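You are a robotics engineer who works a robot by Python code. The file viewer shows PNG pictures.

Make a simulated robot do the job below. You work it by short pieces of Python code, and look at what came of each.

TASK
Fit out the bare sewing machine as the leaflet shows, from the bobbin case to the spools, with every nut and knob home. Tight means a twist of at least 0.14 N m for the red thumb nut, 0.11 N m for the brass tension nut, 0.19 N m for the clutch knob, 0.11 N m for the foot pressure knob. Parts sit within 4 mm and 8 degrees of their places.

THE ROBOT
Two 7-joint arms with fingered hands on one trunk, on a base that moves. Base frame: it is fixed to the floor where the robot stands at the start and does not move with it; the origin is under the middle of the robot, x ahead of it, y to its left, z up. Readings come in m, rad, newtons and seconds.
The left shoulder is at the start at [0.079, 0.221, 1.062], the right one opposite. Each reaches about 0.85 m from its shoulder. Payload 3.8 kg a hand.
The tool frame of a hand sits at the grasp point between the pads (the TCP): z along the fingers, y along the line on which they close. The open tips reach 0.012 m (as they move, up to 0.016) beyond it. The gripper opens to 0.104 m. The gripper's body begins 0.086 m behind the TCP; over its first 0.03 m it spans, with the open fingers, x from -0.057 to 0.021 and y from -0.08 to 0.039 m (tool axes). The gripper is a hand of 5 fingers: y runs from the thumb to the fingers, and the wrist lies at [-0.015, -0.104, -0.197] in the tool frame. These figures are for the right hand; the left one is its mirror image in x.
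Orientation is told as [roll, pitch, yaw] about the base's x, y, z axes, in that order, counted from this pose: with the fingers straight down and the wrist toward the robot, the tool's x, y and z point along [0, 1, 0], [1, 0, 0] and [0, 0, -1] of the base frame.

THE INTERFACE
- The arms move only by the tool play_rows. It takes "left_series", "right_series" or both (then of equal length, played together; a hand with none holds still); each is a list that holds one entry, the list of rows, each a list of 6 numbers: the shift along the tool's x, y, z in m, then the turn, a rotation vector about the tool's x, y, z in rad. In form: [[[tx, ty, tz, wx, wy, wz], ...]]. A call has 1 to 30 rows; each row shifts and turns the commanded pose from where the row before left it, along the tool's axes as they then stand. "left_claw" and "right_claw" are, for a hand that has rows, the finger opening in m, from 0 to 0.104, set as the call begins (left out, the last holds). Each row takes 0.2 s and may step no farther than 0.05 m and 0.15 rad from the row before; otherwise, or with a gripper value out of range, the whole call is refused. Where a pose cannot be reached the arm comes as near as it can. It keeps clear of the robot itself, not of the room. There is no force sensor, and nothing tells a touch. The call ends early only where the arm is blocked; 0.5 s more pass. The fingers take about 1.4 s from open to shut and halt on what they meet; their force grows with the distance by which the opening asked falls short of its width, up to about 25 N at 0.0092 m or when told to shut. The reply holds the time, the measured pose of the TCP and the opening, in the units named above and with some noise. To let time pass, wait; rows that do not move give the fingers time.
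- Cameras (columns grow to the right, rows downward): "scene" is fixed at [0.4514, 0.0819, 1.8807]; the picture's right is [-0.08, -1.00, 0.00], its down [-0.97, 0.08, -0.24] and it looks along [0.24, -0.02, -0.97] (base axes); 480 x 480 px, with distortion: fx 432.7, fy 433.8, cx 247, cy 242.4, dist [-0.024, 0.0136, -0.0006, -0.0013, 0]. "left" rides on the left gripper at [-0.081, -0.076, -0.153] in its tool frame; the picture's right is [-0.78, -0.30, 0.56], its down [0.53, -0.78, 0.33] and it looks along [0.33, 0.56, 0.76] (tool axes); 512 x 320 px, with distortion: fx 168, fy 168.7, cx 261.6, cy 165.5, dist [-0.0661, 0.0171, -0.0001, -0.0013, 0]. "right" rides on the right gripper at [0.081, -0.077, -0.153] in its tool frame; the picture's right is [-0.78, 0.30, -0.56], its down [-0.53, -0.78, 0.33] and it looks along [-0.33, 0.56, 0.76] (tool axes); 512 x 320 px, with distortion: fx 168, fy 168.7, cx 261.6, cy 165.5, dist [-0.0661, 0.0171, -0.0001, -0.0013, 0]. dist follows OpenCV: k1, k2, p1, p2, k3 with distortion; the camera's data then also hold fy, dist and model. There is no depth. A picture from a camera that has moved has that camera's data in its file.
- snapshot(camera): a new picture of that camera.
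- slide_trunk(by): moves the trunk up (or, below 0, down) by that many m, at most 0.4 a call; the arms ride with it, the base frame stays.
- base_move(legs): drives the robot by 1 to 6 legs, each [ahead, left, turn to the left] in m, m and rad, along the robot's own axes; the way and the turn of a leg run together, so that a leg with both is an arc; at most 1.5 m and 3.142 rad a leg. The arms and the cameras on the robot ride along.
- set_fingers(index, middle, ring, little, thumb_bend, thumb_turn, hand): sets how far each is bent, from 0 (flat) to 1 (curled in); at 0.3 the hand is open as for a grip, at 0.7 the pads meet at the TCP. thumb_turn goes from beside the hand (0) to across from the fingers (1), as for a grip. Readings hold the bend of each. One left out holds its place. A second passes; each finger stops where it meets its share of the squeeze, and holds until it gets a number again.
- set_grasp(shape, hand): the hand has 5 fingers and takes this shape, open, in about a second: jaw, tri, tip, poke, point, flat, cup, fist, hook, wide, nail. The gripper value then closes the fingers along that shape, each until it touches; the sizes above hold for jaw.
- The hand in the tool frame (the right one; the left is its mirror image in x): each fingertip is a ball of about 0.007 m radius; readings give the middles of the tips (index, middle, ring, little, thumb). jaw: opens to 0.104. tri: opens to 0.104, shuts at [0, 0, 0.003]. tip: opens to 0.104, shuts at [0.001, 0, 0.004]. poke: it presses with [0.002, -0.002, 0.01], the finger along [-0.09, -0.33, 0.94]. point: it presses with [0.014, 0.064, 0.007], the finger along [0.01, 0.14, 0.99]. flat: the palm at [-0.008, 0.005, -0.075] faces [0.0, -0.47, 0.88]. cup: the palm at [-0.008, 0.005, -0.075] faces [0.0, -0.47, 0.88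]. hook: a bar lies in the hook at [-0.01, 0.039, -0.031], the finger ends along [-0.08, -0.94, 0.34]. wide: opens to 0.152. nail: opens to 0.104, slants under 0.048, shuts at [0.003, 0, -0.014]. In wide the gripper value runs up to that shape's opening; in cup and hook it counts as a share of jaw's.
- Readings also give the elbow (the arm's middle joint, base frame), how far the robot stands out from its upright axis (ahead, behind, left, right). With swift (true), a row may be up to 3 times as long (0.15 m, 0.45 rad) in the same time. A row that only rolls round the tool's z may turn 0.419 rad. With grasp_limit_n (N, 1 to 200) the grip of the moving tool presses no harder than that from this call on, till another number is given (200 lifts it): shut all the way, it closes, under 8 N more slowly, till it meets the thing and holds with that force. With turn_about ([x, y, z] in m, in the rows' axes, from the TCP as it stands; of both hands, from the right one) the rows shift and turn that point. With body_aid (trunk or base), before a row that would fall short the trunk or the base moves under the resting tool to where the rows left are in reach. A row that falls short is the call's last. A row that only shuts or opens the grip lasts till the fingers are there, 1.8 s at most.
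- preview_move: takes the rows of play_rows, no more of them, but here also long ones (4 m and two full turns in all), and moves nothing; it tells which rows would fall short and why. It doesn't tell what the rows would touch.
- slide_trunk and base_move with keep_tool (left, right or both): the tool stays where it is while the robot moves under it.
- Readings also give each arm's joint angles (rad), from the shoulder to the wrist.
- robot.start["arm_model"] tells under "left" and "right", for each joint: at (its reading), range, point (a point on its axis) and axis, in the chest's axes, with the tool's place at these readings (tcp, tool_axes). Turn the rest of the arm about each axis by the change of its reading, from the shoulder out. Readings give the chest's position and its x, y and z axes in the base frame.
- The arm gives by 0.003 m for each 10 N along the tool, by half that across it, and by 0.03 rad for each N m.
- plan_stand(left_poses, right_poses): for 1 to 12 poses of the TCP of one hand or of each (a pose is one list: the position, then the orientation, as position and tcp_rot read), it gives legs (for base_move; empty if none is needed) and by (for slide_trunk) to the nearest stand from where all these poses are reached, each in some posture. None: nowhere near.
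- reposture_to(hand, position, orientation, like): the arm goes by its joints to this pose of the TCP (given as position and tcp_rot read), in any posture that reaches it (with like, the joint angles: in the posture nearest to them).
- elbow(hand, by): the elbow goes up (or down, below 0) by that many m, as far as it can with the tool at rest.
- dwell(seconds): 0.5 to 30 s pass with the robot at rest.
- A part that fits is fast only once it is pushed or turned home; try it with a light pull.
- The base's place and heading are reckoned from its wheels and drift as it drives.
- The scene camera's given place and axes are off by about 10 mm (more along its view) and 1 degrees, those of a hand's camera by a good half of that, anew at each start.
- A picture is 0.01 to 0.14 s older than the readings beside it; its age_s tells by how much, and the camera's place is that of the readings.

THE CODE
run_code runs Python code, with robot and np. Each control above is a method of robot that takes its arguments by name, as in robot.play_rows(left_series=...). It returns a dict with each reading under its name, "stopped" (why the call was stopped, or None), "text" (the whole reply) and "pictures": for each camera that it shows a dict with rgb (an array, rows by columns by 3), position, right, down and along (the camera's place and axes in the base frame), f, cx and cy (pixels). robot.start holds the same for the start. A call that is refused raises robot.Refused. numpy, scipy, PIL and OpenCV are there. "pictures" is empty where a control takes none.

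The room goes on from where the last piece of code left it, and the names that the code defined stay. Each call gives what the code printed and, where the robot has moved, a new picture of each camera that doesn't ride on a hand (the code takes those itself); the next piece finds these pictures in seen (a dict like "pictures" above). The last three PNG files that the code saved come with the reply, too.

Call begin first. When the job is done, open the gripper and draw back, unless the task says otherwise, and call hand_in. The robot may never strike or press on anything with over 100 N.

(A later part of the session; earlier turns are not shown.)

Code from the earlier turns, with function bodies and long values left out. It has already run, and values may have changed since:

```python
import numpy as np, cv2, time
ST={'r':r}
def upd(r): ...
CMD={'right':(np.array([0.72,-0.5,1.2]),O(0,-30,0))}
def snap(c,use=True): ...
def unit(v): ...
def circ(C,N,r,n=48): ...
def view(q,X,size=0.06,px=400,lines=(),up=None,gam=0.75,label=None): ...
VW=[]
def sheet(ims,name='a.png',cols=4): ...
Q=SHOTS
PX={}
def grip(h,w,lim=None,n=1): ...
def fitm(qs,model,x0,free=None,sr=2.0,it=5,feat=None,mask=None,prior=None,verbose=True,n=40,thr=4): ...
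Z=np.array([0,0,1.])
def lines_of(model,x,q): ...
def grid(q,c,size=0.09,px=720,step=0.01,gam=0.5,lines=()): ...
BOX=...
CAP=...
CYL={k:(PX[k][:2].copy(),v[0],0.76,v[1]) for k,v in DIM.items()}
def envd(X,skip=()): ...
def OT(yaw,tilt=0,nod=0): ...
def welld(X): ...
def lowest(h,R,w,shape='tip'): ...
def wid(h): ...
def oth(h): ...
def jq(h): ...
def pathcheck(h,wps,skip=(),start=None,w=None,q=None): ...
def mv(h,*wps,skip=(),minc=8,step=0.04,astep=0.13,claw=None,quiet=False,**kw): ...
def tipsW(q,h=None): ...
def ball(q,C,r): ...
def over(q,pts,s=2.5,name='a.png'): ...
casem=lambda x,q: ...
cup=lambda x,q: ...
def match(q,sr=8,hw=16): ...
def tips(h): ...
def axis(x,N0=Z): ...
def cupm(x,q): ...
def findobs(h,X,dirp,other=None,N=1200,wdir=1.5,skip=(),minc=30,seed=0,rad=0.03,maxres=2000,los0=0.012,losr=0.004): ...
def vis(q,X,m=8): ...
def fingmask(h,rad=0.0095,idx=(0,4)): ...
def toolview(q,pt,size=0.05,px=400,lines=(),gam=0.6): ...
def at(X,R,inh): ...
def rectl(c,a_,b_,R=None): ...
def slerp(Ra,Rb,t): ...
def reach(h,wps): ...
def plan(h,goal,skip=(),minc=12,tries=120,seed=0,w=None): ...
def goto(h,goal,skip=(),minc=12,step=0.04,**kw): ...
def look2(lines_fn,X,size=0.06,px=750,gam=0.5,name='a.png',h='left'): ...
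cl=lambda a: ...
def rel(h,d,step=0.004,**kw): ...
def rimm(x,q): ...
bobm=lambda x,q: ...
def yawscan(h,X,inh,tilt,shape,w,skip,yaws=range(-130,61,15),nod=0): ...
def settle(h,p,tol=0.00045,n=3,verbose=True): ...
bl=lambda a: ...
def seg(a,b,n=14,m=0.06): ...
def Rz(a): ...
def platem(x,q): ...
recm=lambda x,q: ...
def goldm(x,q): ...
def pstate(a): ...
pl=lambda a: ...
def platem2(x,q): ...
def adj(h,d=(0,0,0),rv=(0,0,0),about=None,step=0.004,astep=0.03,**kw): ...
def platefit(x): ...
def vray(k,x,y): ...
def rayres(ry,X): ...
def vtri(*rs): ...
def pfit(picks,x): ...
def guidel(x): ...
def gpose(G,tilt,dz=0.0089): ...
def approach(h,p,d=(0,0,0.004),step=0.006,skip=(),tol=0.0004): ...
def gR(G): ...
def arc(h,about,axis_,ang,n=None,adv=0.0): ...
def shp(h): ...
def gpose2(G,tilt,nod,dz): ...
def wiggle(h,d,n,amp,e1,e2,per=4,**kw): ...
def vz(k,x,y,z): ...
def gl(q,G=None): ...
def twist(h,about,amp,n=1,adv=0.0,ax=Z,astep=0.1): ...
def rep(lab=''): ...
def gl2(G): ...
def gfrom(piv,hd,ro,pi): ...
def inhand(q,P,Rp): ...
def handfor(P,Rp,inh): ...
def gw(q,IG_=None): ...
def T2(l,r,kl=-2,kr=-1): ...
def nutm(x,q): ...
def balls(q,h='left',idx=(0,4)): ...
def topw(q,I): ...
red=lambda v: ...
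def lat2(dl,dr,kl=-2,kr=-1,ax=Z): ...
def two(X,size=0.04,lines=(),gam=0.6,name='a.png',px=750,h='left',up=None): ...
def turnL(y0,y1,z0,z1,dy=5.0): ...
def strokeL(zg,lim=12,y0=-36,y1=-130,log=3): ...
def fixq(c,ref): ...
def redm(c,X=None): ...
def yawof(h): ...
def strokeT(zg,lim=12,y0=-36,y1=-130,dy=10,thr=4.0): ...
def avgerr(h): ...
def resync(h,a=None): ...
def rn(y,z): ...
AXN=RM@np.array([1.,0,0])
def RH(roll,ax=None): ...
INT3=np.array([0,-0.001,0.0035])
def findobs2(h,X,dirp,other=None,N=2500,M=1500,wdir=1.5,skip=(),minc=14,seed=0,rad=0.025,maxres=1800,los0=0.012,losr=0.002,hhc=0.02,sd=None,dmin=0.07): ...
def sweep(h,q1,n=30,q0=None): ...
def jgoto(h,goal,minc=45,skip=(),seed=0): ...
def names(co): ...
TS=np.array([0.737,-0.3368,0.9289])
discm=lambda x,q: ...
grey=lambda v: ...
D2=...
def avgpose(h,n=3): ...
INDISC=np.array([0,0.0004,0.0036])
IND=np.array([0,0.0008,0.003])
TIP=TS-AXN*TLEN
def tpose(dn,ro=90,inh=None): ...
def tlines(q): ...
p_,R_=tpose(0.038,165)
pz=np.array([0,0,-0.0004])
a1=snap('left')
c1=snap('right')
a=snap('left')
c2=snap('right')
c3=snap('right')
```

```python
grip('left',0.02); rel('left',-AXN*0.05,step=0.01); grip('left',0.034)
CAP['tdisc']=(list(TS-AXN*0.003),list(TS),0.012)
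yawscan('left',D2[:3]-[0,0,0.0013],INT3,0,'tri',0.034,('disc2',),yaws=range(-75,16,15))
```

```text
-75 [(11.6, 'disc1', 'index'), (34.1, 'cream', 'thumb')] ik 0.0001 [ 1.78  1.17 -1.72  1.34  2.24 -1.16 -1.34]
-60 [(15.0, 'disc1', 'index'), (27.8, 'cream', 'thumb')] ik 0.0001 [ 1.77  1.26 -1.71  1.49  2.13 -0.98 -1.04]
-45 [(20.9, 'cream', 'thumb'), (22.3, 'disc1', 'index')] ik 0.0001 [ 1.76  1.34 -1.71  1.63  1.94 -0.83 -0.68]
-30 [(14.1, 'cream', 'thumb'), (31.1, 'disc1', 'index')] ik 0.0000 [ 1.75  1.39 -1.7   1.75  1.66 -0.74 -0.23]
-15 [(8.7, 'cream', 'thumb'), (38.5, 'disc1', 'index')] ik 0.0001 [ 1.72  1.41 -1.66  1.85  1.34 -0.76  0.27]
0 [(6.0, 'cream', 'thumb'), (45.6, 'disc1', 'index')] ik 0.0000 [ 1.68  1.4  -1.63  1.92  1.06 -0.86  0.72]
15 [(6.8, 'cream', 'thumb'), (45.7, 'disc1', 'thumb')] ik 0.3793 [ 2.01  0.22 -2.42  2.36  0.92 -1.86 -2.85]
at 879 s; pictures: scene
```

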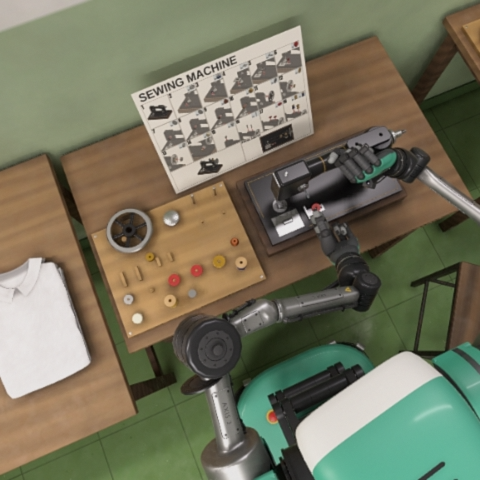

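```python
Rg=OT(-50); pg=at(D2[:3]-[0,0,0.0016],Rg,INDISC)
mv('left',*[tpose(0.075,ro) for ro in (140,115,90)])
goto('left',(pg+[0,0,0.06],Rg)); a=snap('left'); print(resync('left',a),a['nm'])
ims_=[grid(q,np.array([0.725,0.1,0.786]),0.2,750,0.02,0.8,[circ(D2[:3],Z,0.012)]) for q in (a,Q[388])]
sheet(ims_,'a.png',2)
```

```text
mv left (42.4, 'tstud', 'thumb') (83.7, 'little', 'palm')
mv left (36.1, 'tstud', 'mid') (89.6, 'little', 'palm')
(array([ 0.3, -1.9,  0.1]), array([ 0.0015, -0.0028,  0.0053])) 76
at 885 s; pictures: scene, a.png
```

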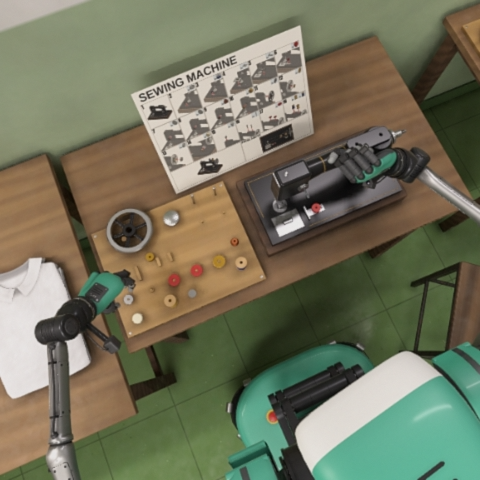

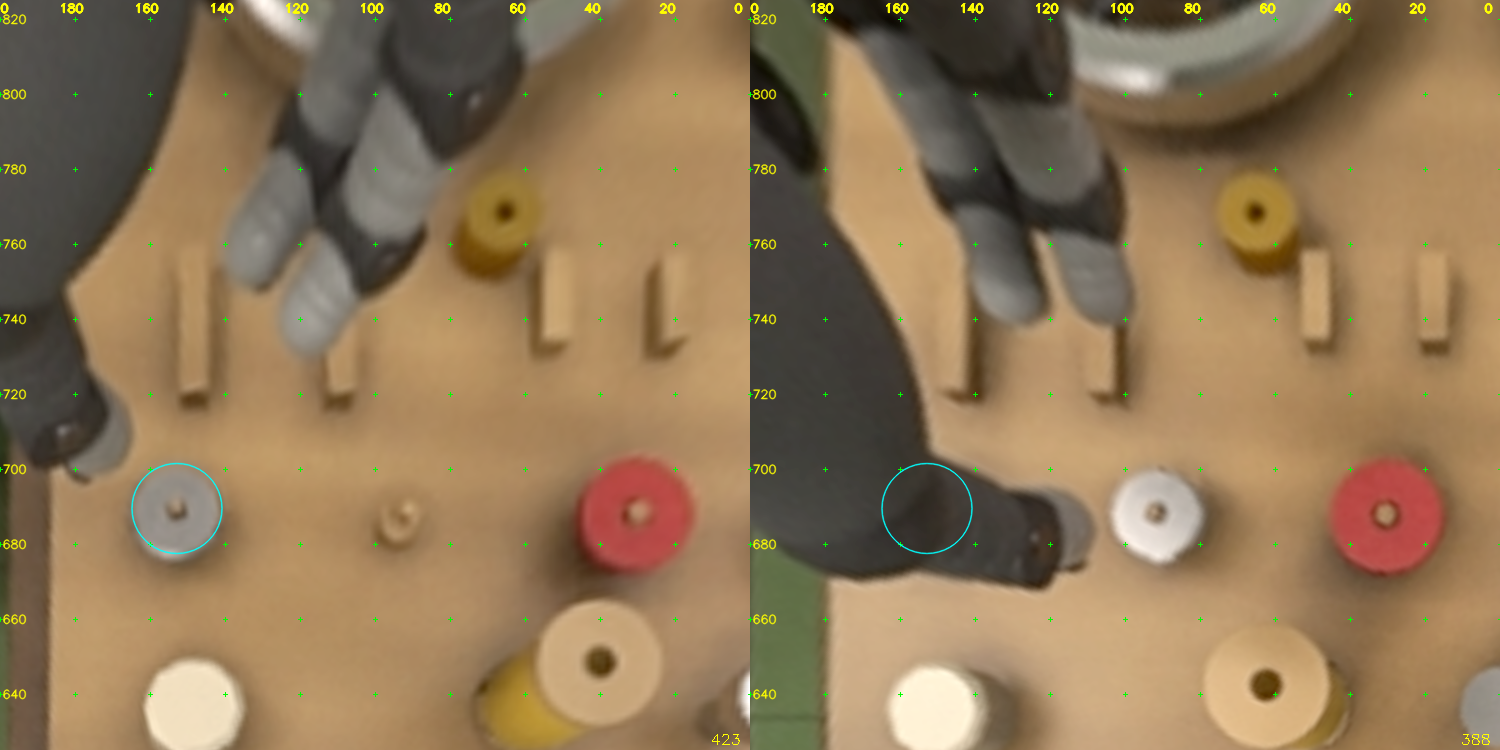

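```python
BOX['railA']=([0.721,0.142,0.76],[0.763,0.150,0.790]); BOX['railB']=([0.721,0.103,0.76],[0.763,0.111,0.790])
BOX['railC']=([0.733,0.046,0.76],[0.759,0.054,0.786]); BOX['railD']=([0.733,0.014,0.76],[0.759,0.023,0.786])
yawscan('left',D2[:3]-[0,0,0.0016],INDISC,0,'tri',0.033,('disc2',),yaws=range(-85,-40,8))
Rg=OT(-70); pg=at(D2[:3]-[0,0,0.0018],Rg,INDISC)
mv('left',(pg+[0,0,0.04],Rg),(pg+[0,0,0.014],Rg),skip=('disc2',),step=0.02)
a=approach('left',pg+[0,0,0.0]); 
sheet([view(a,D2[:3],0.06,750,l,gam=0.8) for l in ((),lines_of(discm,D2,a)+balls(a,'left',(0,1,4)))],'a.png',2); print((tips('left')*1e3).round(1),(a['vp']-pg)*1e3)
```

```text
-85 [(13.9, 'railB', 'mid'), (14.2, 'disc1', 'index')] ik 0.0000 [ 1.72  1.11 -1.63  1.24  2.23 -1.31 -1.5 ]
-77 [(10.9, 'railB', 'mid'), (13.1, 'railA', 'mid')] ik 0.0001 [ 1.72  1.16 -1.64  1.32  2.21 -1.2  -1.36]
-69 [(9.4, 'railB', 'mid'), (9.6, 'railA', 'mid')] ik 0.0000 [ 1.72  1.22 -1.64  1.4   2.17 -1.1  -1.22]
-61 [(6.1, 'railA', 'mid'), (10.0, 'railB', 'mid')] ik 0.0001 [ 1.73  1.26 -1.66  1.48  2.12 -1.01 -1.06]
-53 [(2.3, 'railA', 'mid'), (12.5, 'railB', 'index')] ik 0.0001 [ 1.73  1.31 -1.67  1.56  2.04 -0.92 -0.88]
-45 [(-2.0, 'railA', 'mid'), (10.0, 'railB', 'index')] ik 0.0000 [ 1.75  1.34 -1.69  1.63  1.94 -0.84 -0.68]
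mv left (11.5, 'railA', 'mid') (501.4, 'index', 'thumb')
settle err mm [ 0.34  0.24 -0.21] nm 127 it 1
[[ -9.2  22.3   2.2]
 [  8.6  24.8   4.1]
 [ 25.2  -6.5 -55. ]
 [ 37.4  -8.5 -61.8]
 [ -0.5 -24.5   3.1]] [-0.3385 -0.2383  0.2102]
at 889 s; pictures: scene, a.png
```

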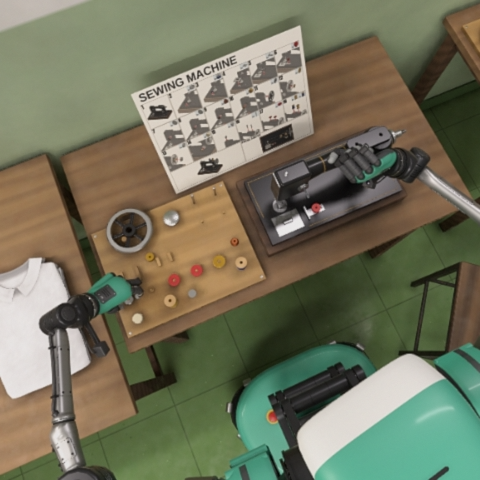

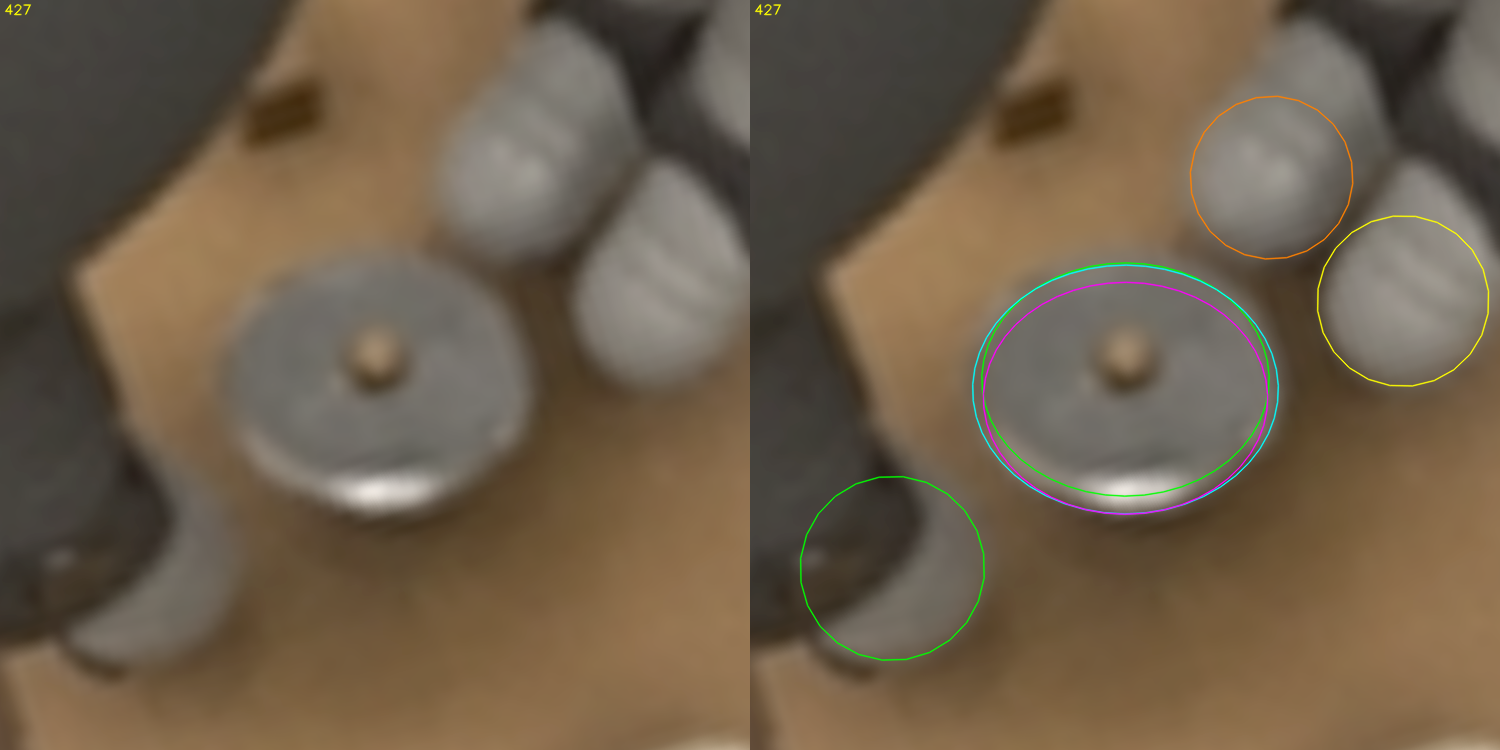

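```python
grip('left',0.0,7); b=snap('left'); print(ST['r']['left_grip_width'],(tips('left')[[0,1,4]]*1e3).round(1).ravel())
rel('left',[0,0,0.008],step=0.002); c=snap('left'); print(ST['r']['left_grip_width'],(tips('left')[[0,1,4]]*1e3).round(1).ravel(),(c['vp']-pg)*1e3)
def inview(q,size=0.05,px=500,lines=(),gam=0.8,inh=(0,0,0.0035)):
    "view centred on a point fixed in the hand"
    return view(q,q['vp']+q['vR']@np.array(inh),size,px,lines,up=-q['vR'][:,2],gam=gam)
sheet([inview(q) for q in (b,c,Q[397])],'a.png',3)
```

```text
0.0195 [ -9.4  14.4   4.3   8.   17.2   4.3  -0.6 -19.2   3.1]
0.0179 [ -8.7  12.6   3.8   9.7  16.5   4.4  -0.4 -17.4   3.5] [-1.0221 -0.172   7.627 ]
at 892 s; pictures: scene, a.png
```

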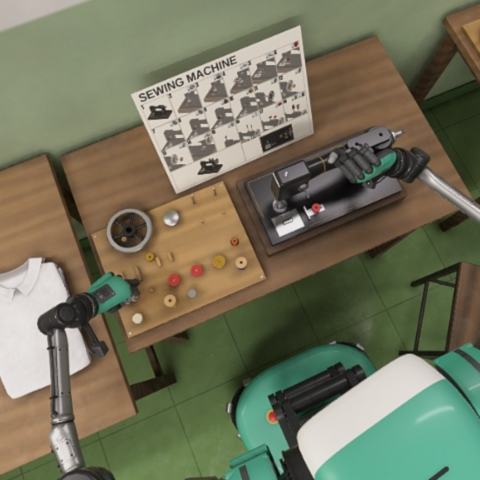

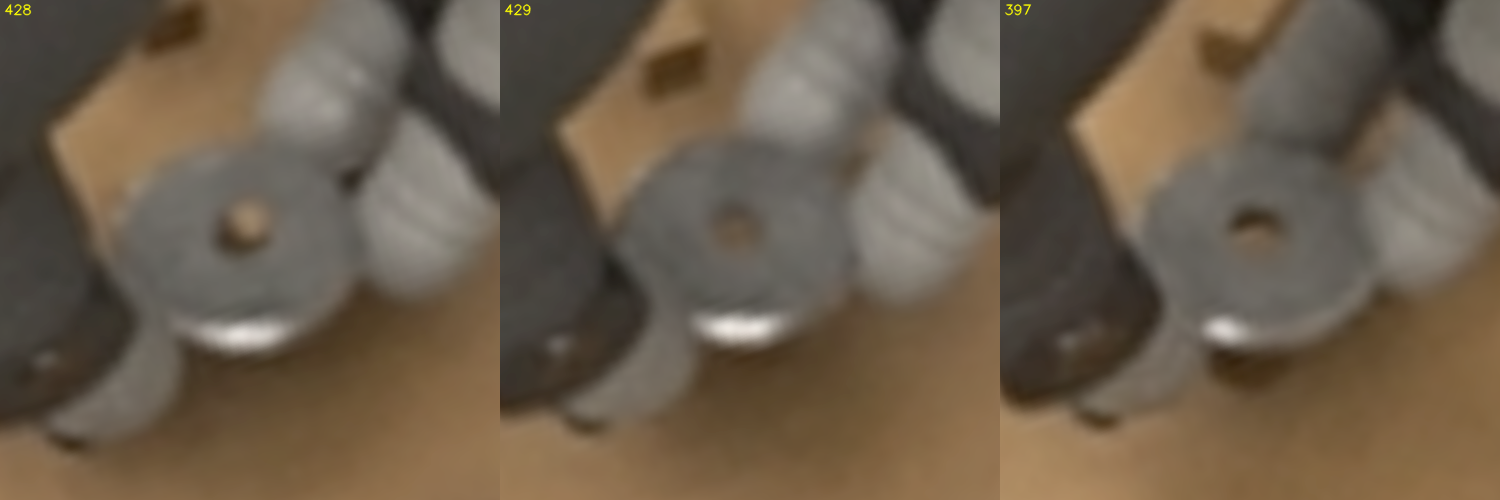

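```python
q_,o_,e1_,e2_,ppm_=VW[-2]; dIN=q_['vR'].T@(e1_*(-18)/ppm_+e2_*(-3)/ppm_); dIN=dIN-(q_['vR'].T@unit(q_['vp']-q_['position']))*dIN[2]/(q_['vR'].T@unit(q_['vp']-q_['position']))[2]; print(dIN*1e3)
IND1=IND+np.array([0,-0.0003,0]); IND=IND1+dIN
CYL['disc2']=(D2[:2].copy(),0.006,0.76,0.787)
mv('left',(CMD['left'][0]+[0,0,0.07],None),skip=('disc2',),step=0.02)
goto('left',tpose(0.075),step=0.03,astep=0.09); mv('left',*[tpose(0.075,ro) for ro in (115,140,165)],astep=0.1); print(resync('left'))
mv('left',tpose(0.0335,165),step=0.01,skip=('tstud',)); settle('left',tpose(0.0335,165)[0],tol=0.0003)
a,c=two(TIP,0.055,tlines)
```

```text
[ 1.4932 -1.0716  0.    ]
mv left (17.9, 'railA', 'mid') (496.0, 'index', 'thumb')
OFF [ 0.0039  0.0019 -0.0025] [-0.     -0.0032  0.0097]
time_s: 897.3
left_position: [0.7366, -0.0943, 0.9249]
left_tcp_rot: [1.574, 0.0, -1.23]
left_grip_width: 0.0175
left_shape: tri
left_bend: [0.65, 0.63, 1.0, 1.0, 0.62, 1.0]
left_fingertips: [[-0.0087, 0.0126, 0.0038], [0.0089, 0.0152, 0.0045], [0.0252, -0.0052, -0.0637], [0.0364, -0.0059, -0.0693],
mv left (37.6, 'tstud', 'mid') (84.0, 'little', 'palm')
mv left (40.9, 'tstud', 'thumb') (84.2, 'little', 'palm')
(array([ 2.8,  0.5, -1.6]), array([-0.0036,  0.0048, -0.0042]))
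mv left (23.0, 'tdisc', 'thumb') (78.4, 'little', 'cam')
settle err mm [-0.49  0.27  0.01] nm 87 it 3
nm 87 33 vp-cmd [0.7 0.2 0.5] w 0.0161 [ -8.7  12.6   3.8   1.7 -17.2   2.6]
at 904 s; pictures: scene, a.png
```

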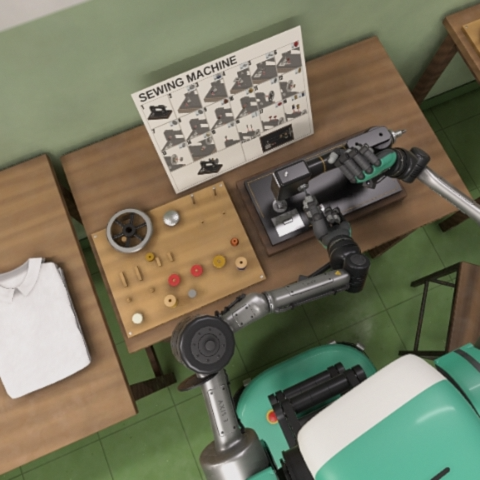

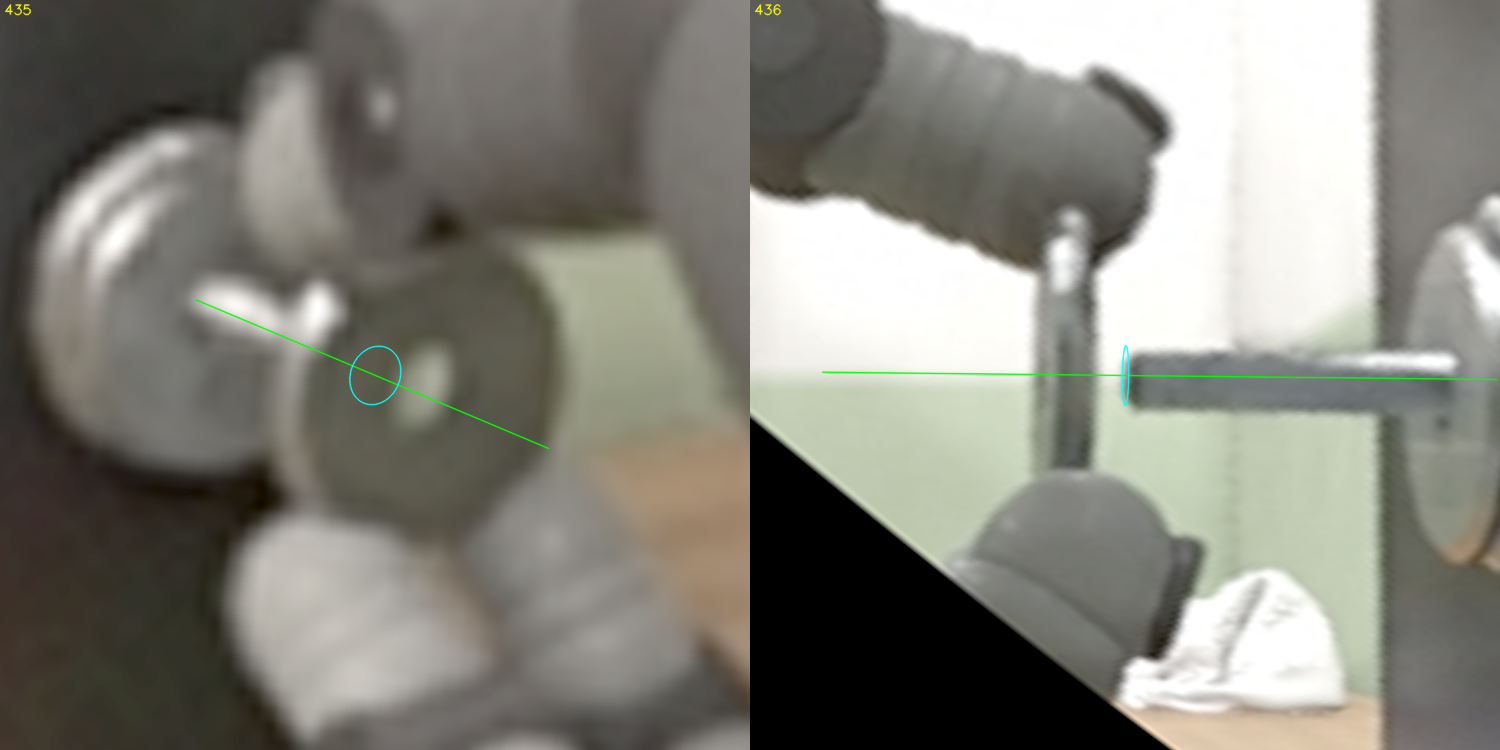

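```python
pt=a['vp']+np.array([0,0.001,-0.0005])+AXN*0.001
rel('left',pt-a['vp'],step=0.002); a1=settle('left',pt,tol=0.0003); c1=snap('right')
rel('left',AXN*0.0055,step=0.001)
a,c=two(TIP,0.055,())
sheet([view(q,TIP,0.055,750,tlines(q),gam=0.6) for q in(a1,c1)],'b.png',2)
```

```text
settle err mm [ 0.24 -0.12 -0.11] nm 87 it 0
nm 87 33 vp-cmd [-0.4  0.5  0.3] w 0.0172 [ -8.7  12.6   3.8   0.1 -16.1   2.3]
at 906 s; pictures: scene, a.png, b.png
```

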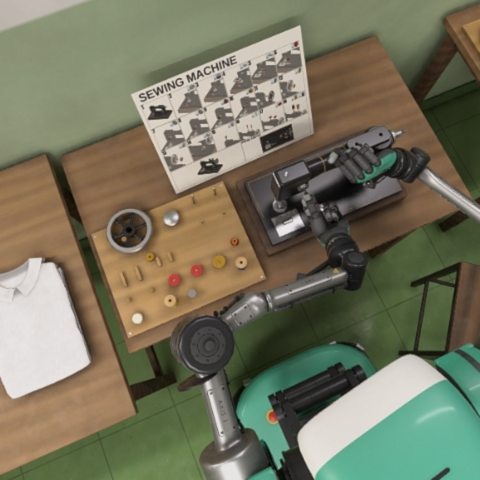

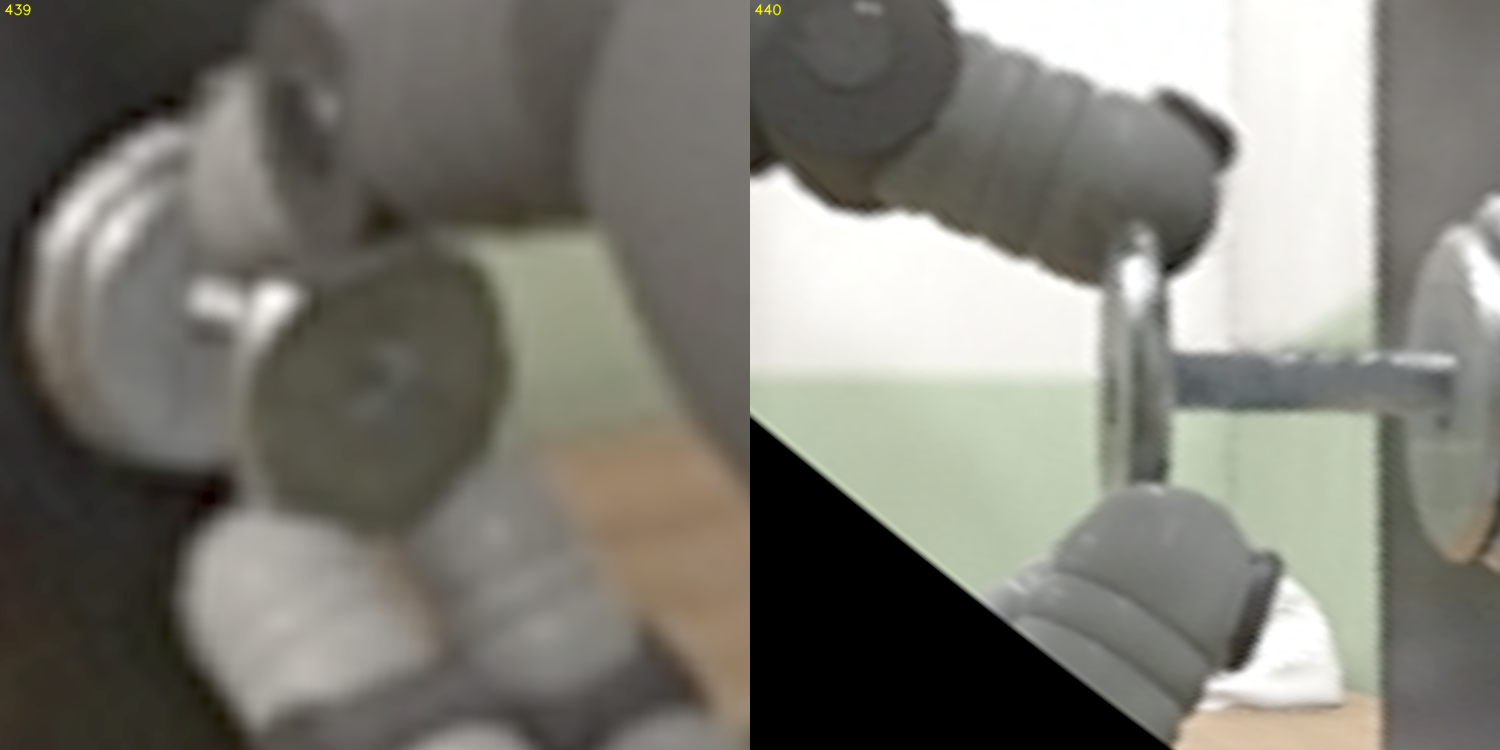

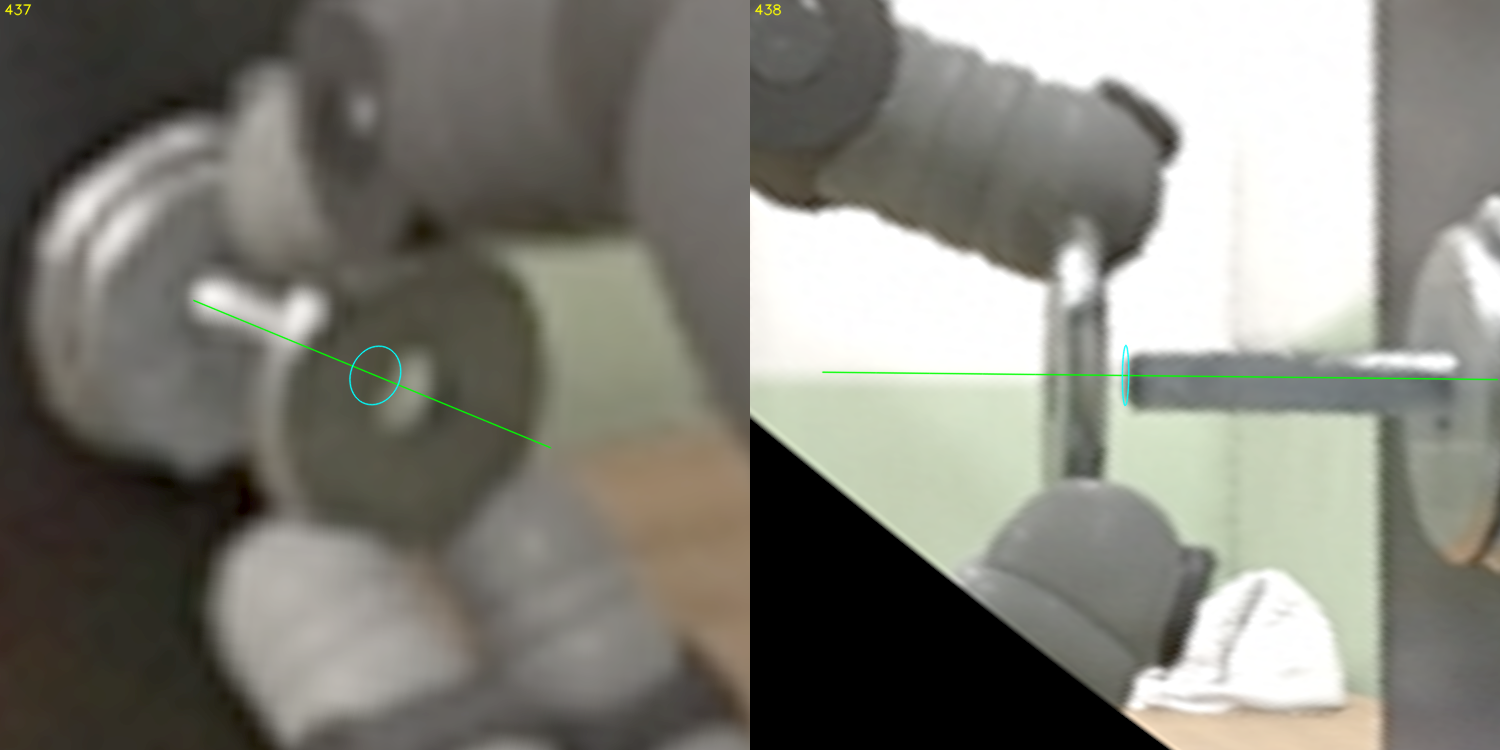

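```python
for i in range(3):
    rel('left',AXN*0.0055+Z*0.0001,step=0.0015); a=snap('left'); e=a['vp']-CMD['left'][0]; print(e*1e3,ST['r']['left_grip_width'])
    if e[0]<-0.002: break
c0=snap('right')
grip('left',0.028,n=2); IND=IND1; rel('left',tpose(0.0235,165)[0]-a['vp'],step=0.003); grip('left',0.009,n=2); c1=snap('right'); a=snap('left')
rel('left',tpose(0.0142,165)[0]-a['vp'],step=0.0015); a=snap('left'); c2=snap('right'); print((a['vp']-CMD['left'][0])*1e3,(tips('left')[[0,1,4]]*1e3).round(1).ravel())
rel('left',-AXN*0.014,step=0.003); c3=snap('right')
sheet([view(q,TS-AXN*0.01,0.045,375,gam=0.6) for q in(c0,c1,c2,c3)],'a.png',4)
```

```text
[0.7191 0.3398 0.2019] 0.0172
[0.4176 0.1458 0.7566] 0.0172
[ 0.083   0.4683 -0.0509] 0.0172
[-0.872   0.0106 -0.6293] [ -8.2  12.4   3.8   8.9  12.1   4.1   0.9 -11.5   2.7]
at 917 s; pictures: scene, a.png
```

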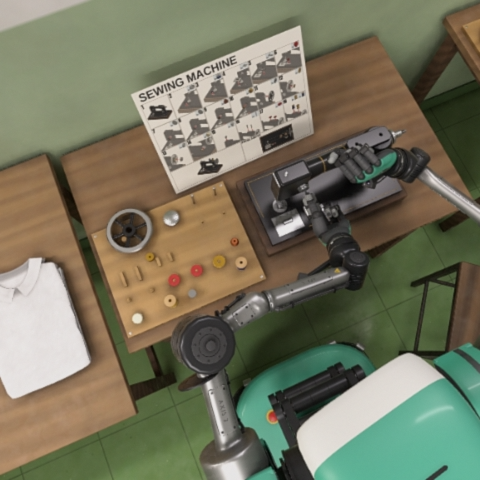

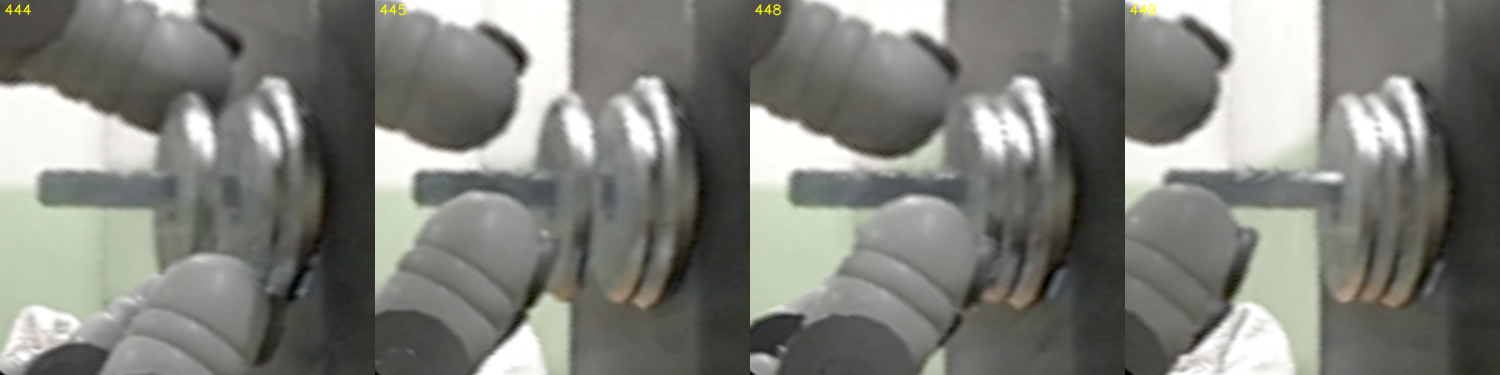

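```python
grip('left',0.02); rel('left',-AXN*0.045,step=0.01); grip('left',0.027)
CAP['tdisc']=(list(TS-AXN*0.006),list(TS),0.012)
conem=lambda x,q:[(circ(x[:3],axis(x[6:8]) if len(x)>6 else Z,x[3]),'hull',0),(circ(x[:3]-(axis(x[6:8]) if len(x)>6 else Z)*x[4],axis(x[6:8]) if len(x)>6 else Z,x[5]),'hull',0)]
copper=lambda v:(v[...,0]-v[...,1])/(v.sum(-1)+30)*900
SP=np.r_[PX['spring'],0.0072,0.012,0.0107]
qs=[Q[i] for i in (95,214,304,259,263)]
SP=fitm(qs,conem,SP,feat=copper,sr=2,prior=[.002,.002,.001,.001,.001,.001])
sheet([view(q,SP[:3]-[0,0,0.005],0.036,300,lines_of(conem,SP,q)+[[SP[:3]]],gam=0.8) for q in qs],'a.png',5)
yawscan('left',np.r_[SP[:2],0.783],INDISC,0,'tri',0.027,('spring',),yaws=range(-120,16,15))
```

```text
fit [ 0.7187 -0.1501  0.7842  0.0081  0.01    0.0106] n 233 med px 0.17
-120 [(25.2, 'plinth', 'mid'), (28.1, 'blue', 'index')] ik 0.0000 [ 1.63  0.32 -1.46  0.9   2.05 -1.48 -1.57]
-105 [(23.7, 'plinth', 'mid'), (26.1, 'washer', 'thumb')] ik 0.0000 [ 1.58  0.44 -1.39  1.11  1.96 -1.32 -1.28]
-90 [(19.8, 'washer', 'thumb'), (24.7, 'plinth', 'index')] ik 0.0000 [ 1.51  0.54 -1.32  1.29  1.81 -1.18 -0.96]
-75 [(15.3, 'washer', 'thumb'), (23.6, 'plinth', 'index')] ik 0.0000 [ 1.46  0.61 -1.28  1.45  1.63 -1.06 -0.61]
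-60 [(13.8, 'washer', 'thumb'), (24.9, 'plinth', 'index')] ik 0.0000 [ 1.43  0.66 -1.27  1.58  1.4  -0.99 -0.22]
-45 [(15.6, 'washer', 'thumb'), (17.5, 'blue', 'thumb')] ik 0.0001 [ 1.4   0.68 -1.27  1.68  1.14 -1.    0.19]
-30 [(10.0, 'blue', 'thumb'), (20.4, 'washer', 'thumb')] ik 0.0000 [ 1.38  0.66 -1.26  1.75  0.91 -1.1   0.56]
-15 [(5.6, 'blue', 'thumb'), (26.8, 'washer', 'thumb')] ik 0.0002 [ 1.36  0.61 -1.25  1.78  0.73 -1.25  0.88]
0 [(5.8, 'blue', 'thumb'), (33.8, 'washer', 'thumb')] ik 0.0000 [ 1.33  0.54 -1.22  1.77  0.59 -1.44  1.12]
15 [(10.6, 'blue', 'thumb'), (35.0, 'washer', 'little')] ik 0.2357 [ 2.82 -0.25 -2.42  2.36  0.91 -0.98 -2.85]
at 920 s; pictures: scene, a.png
```

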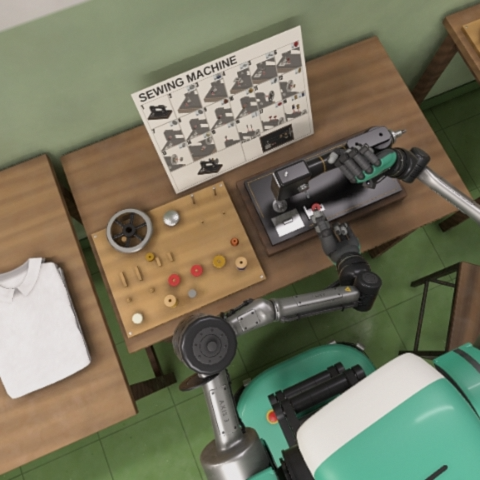

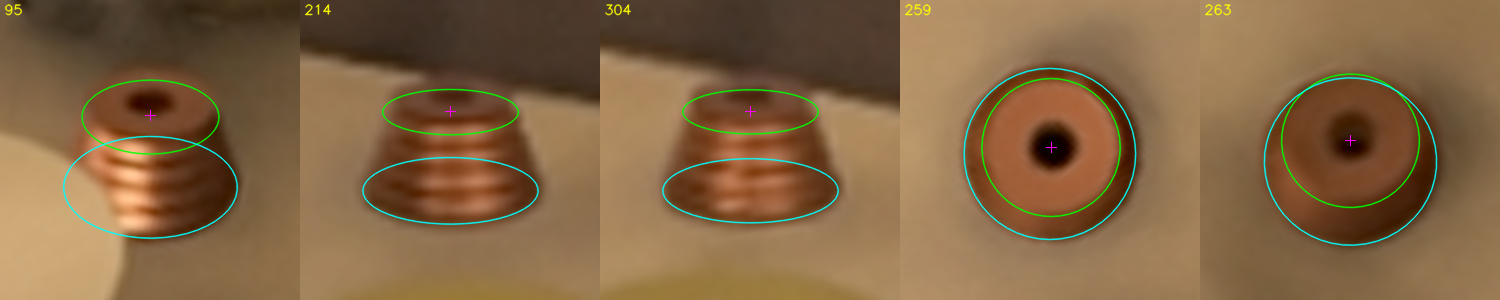

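```python
SP=np.r_[0.7187,-0.1501,0.786,0.0074,0.012,0.0106]
INSP=np.array([0,0.0008,0.0036])
Rg=OT(-90); pg=at(np.r_[SP[:2],0.7826],Rg,INSP)
mv('left',*[tpose(0.075,ro) for ro in (140,115,90)])
goto('left',(pg+[0,0,0.05],Rg)); print(resync('left'))
mv('left',(pg+[0,0,0.014],Rg),skip=('spring',),step=0.02)
a=approach('left',pg)
grip('left',0.0,7); b=snap('left'); print(ST['r']['left_grip_width'],(tips('left')[[0,1,4]]*1e3).round(1).ravel())
rel('left',[0,0,0.008],step=0.002); c=snap('left'); print(ST['r']['left_grip_width'],(tips('left')[[0,1,4]]*1e3).round(1).ravel(),(c['vp']-pg)*1e3)
sheet([inview(q,lines=lines_of(conem,SP+np.r_[0,0,q['vp'][2]-a['vp'][2],0,0,0],q)) for q in (a,b,c)],'a.png',3)
```

```text
mv left (41.8, 'tstud', 'thumb') (83.6, 'little', 'palm')
mv left (28.8, 'tstud', 'mid') (86.2, 'little', 'palm')
(array([-0.7,  0.9,  0.1]), array([ 0.0008, -0.0048,  0.0017]))
mv left (15.2, 'board', 'index') (232.5, 'palm', 'thumb')
settle err mm [-0.02 -0.44  0.03] nm 49 it 2
0.0102 [ -7.4  11.4   3.7   8.1  11.2   4.    0.4 -14.1   2.9]
0.0096 [ -9.4   9.5   4.8   8.8   9.5   4.   -0.6 -13.1   2.5] [ 0.7785 -0.3073  8.0689]
at 933 s; pictures: scene, a.png
```

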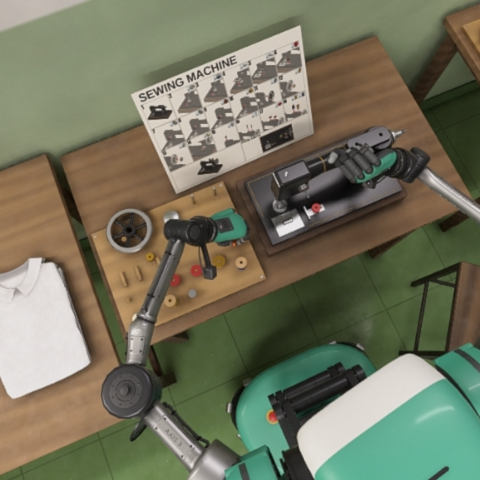

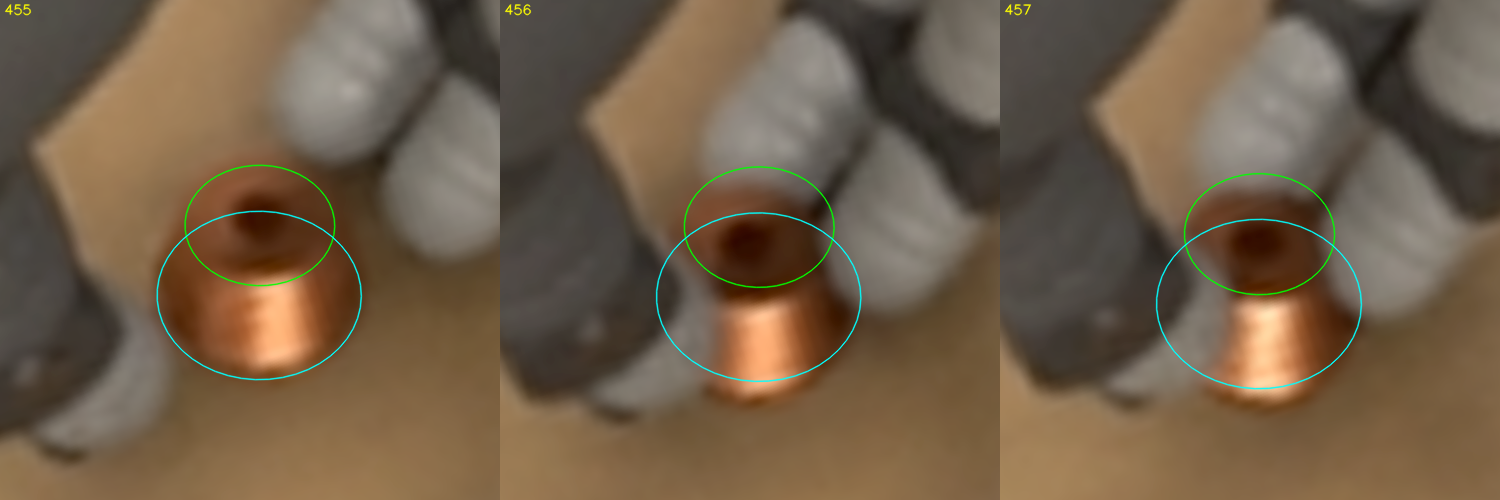

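```python
upd(robot.dwell(seconds=3)); d=snap('left'); print(ST['r']['left_grip_width'])
dif=np.abs(inview(c).astype(int)-inview(d).astype(int))[200:420,180:340].mean(); print('diff',dif)
assert ST['r']['left_grip_width']>0.007
CYL.pop('spring',None)
IND=np.array([0,0.0,0.0135])
mv('left',(CMD['left'][0]+[0,0,0.06],None),step=0.02); e_=snap('left')
goto('left',tpose(0.065),step=0.025,astep=0.08); mv('left',*[tpose(0.065,ro) for ro in (115,140,165)],astep=0.1); print(resync('left'))
mv('left',tpose(0.033,165),step=0.01,skip=('tstud',)); settle('left',tpose(0.033,165)[0],tol=0.0003)
a,c=two(TIP-AXN*0.004,0.055,tlines)
sheet([inview(q) for q in (d,e_,a)],'b.png',3)
```

```text
0.0095
diff 9.674990530303031
mv left (21.1, 'board', 'index') (216.5, 'palm', 'thumb')
mv left (31.5, 'tstud', 'mid') (83.7, 'little', 'palm')
mv left (40.5, 'tstud', 'thumb') (83.7, 'little', 'palm')
(array([-0.1, -0.9, -0.1]), array([-0.0031,  0.0049, -0.0065]))
mv left (29.6, 'tdisc', 'mid') (81.3, 'little', 'cam')
settle err mm [0.4  0.64 0.26] nm 88 it 3
nm 88 33 vp-cmd [-2.  -1.1 -1.1] w 0.0059 [ -7.7   8.8   4.4   0.  -10.1   2.4]
at 948 s; pictures: scene, a.png, b.png
```

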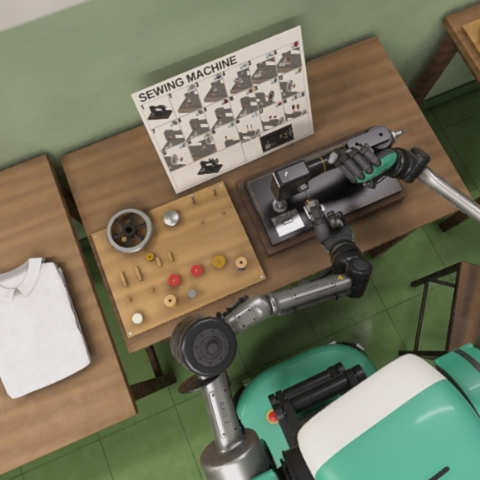

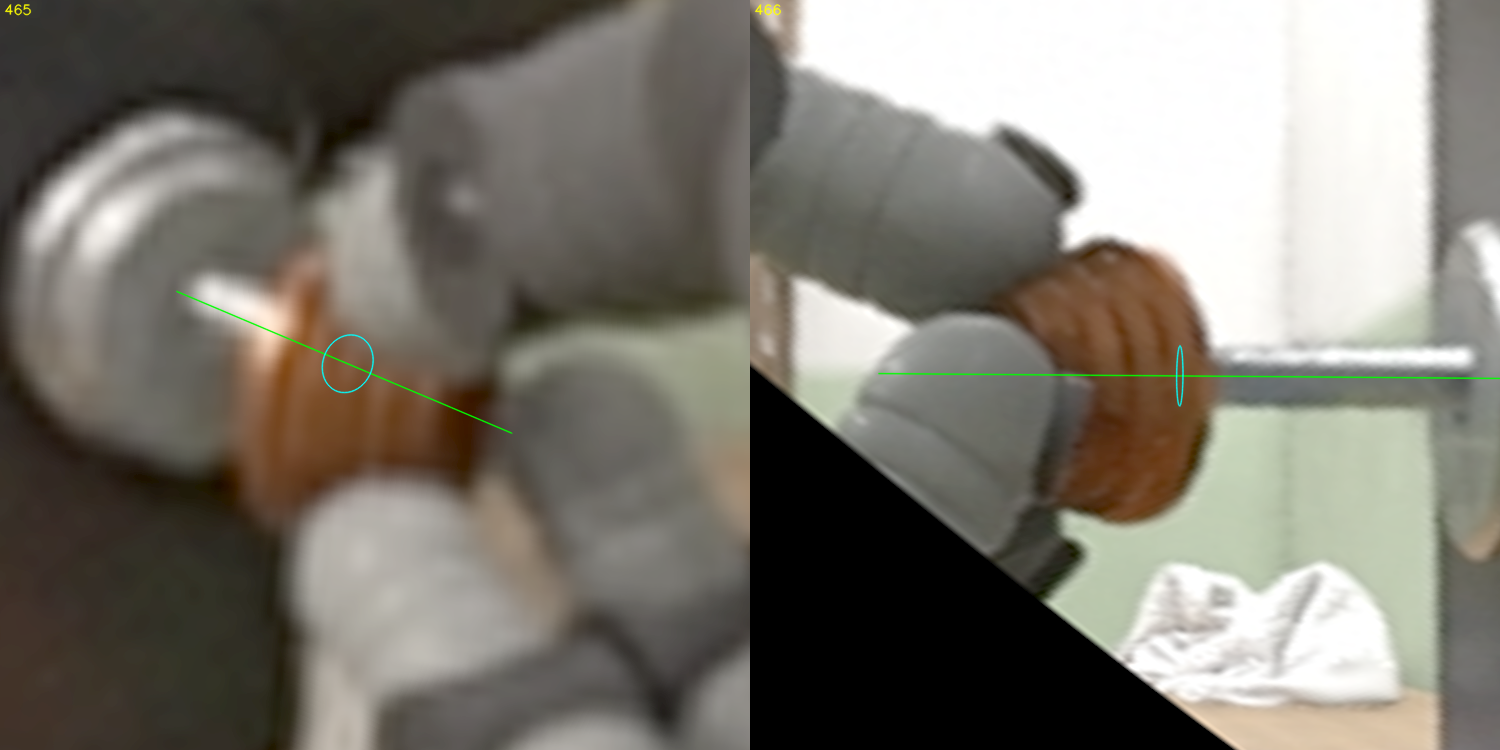

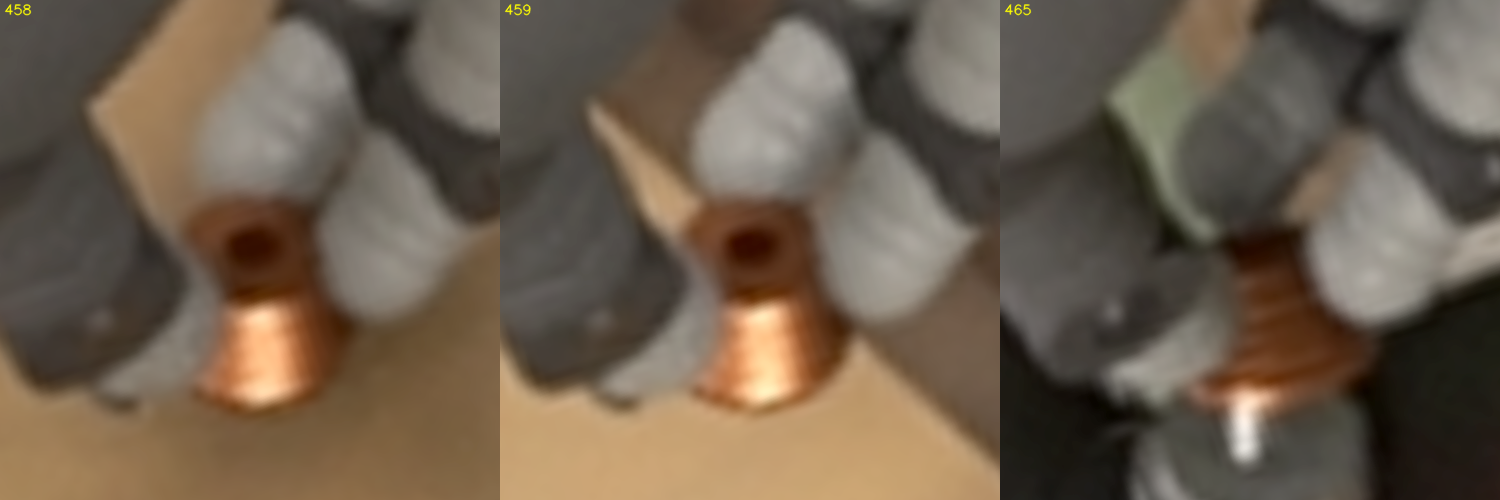

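```python
L=[q for q in Q[457:467] if q['cam']=='left']
for q in L: print(q['id'],q['rd']['time_s'] if 'time_s' in q['rd'] else '',q['rd']['left_grip_width'],(np.array(q['rd']['left_fingertips'])[[0,1,4]]*1e3).round(1).ravel(),((q['vp']-q['cmd']['left'][0])*1e3).round(1),((q['vp']-TS)*1e3).round(1))
sheet([inview(q,0.045,375,inh=(0,0,0.006)) for q in L[1:]],'a.png',4)
```

```text
457 933.0 0.0096 [ -9.4   9.5   4.8   8.8   9.5   4.   -0.6 -13.1   2.5] [ 1.3 -0.9  0.2] [ -17.5  187.2 -134.6]
458 936.0 0.0095 [ -9.4   9.5   4.8   7.4  10.7   4.3  -0.6 -13.1   2.5] [ 1.1 -1.  -0.1] [ -17.7  187.1 -134.8]
459 936.9 0.0095 [ -9.4   9.5   4.8   8.6   8.9   3.4  -0.6 -13.1   2.5] [ 0.6 -0.6  0.1] [-18.2 187.5 -74.7]
460 944.8 0.0076 [ -9.4   9.5   4.8   9.3   6.2   3.3   0.6 -12.5   1.8] [-0.1 -0.9 -0.1] [-78.6  -0.2  -0.1]
461 946.1 0.0075 [ -9.4   9.5   4.8   9.3   6.2   3.3   0.6 -12.5   1.8] [-1.   0.5 -1. ] [-47.5   1.   -1. ]
462 946.8 0.0062 [ -9.    9.1   3.9   9.2   6.9   3.3   0.  -10.1   2.4] [-1.3  0.  -1. ] [-46.9  -0.   -0.2]
463 947.2 0.0059 [ -7.7   8.8   4.4   9.1   6.1   3.    0.  -10.1   2.4] [-1.7 -0.6 -1. ] [-47.   -0.2  -0.2]
464 947.6 0.0059 [ -7.7   8.8   4.4   9.1   6.1   3.    0.  -10.1   2.4] [-2.1 -1.1 -1.1] [-46.9  -0.2  -0.3]
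465 947.6 0.0059 [ -7.7   8.8   4.4   9.1   6.1   3.    0.  -10.1   2.4] [-2.  -1.1 -1.1] [-46.9  -0.2  -0.3]
at 948 s; pictures: a.png
```

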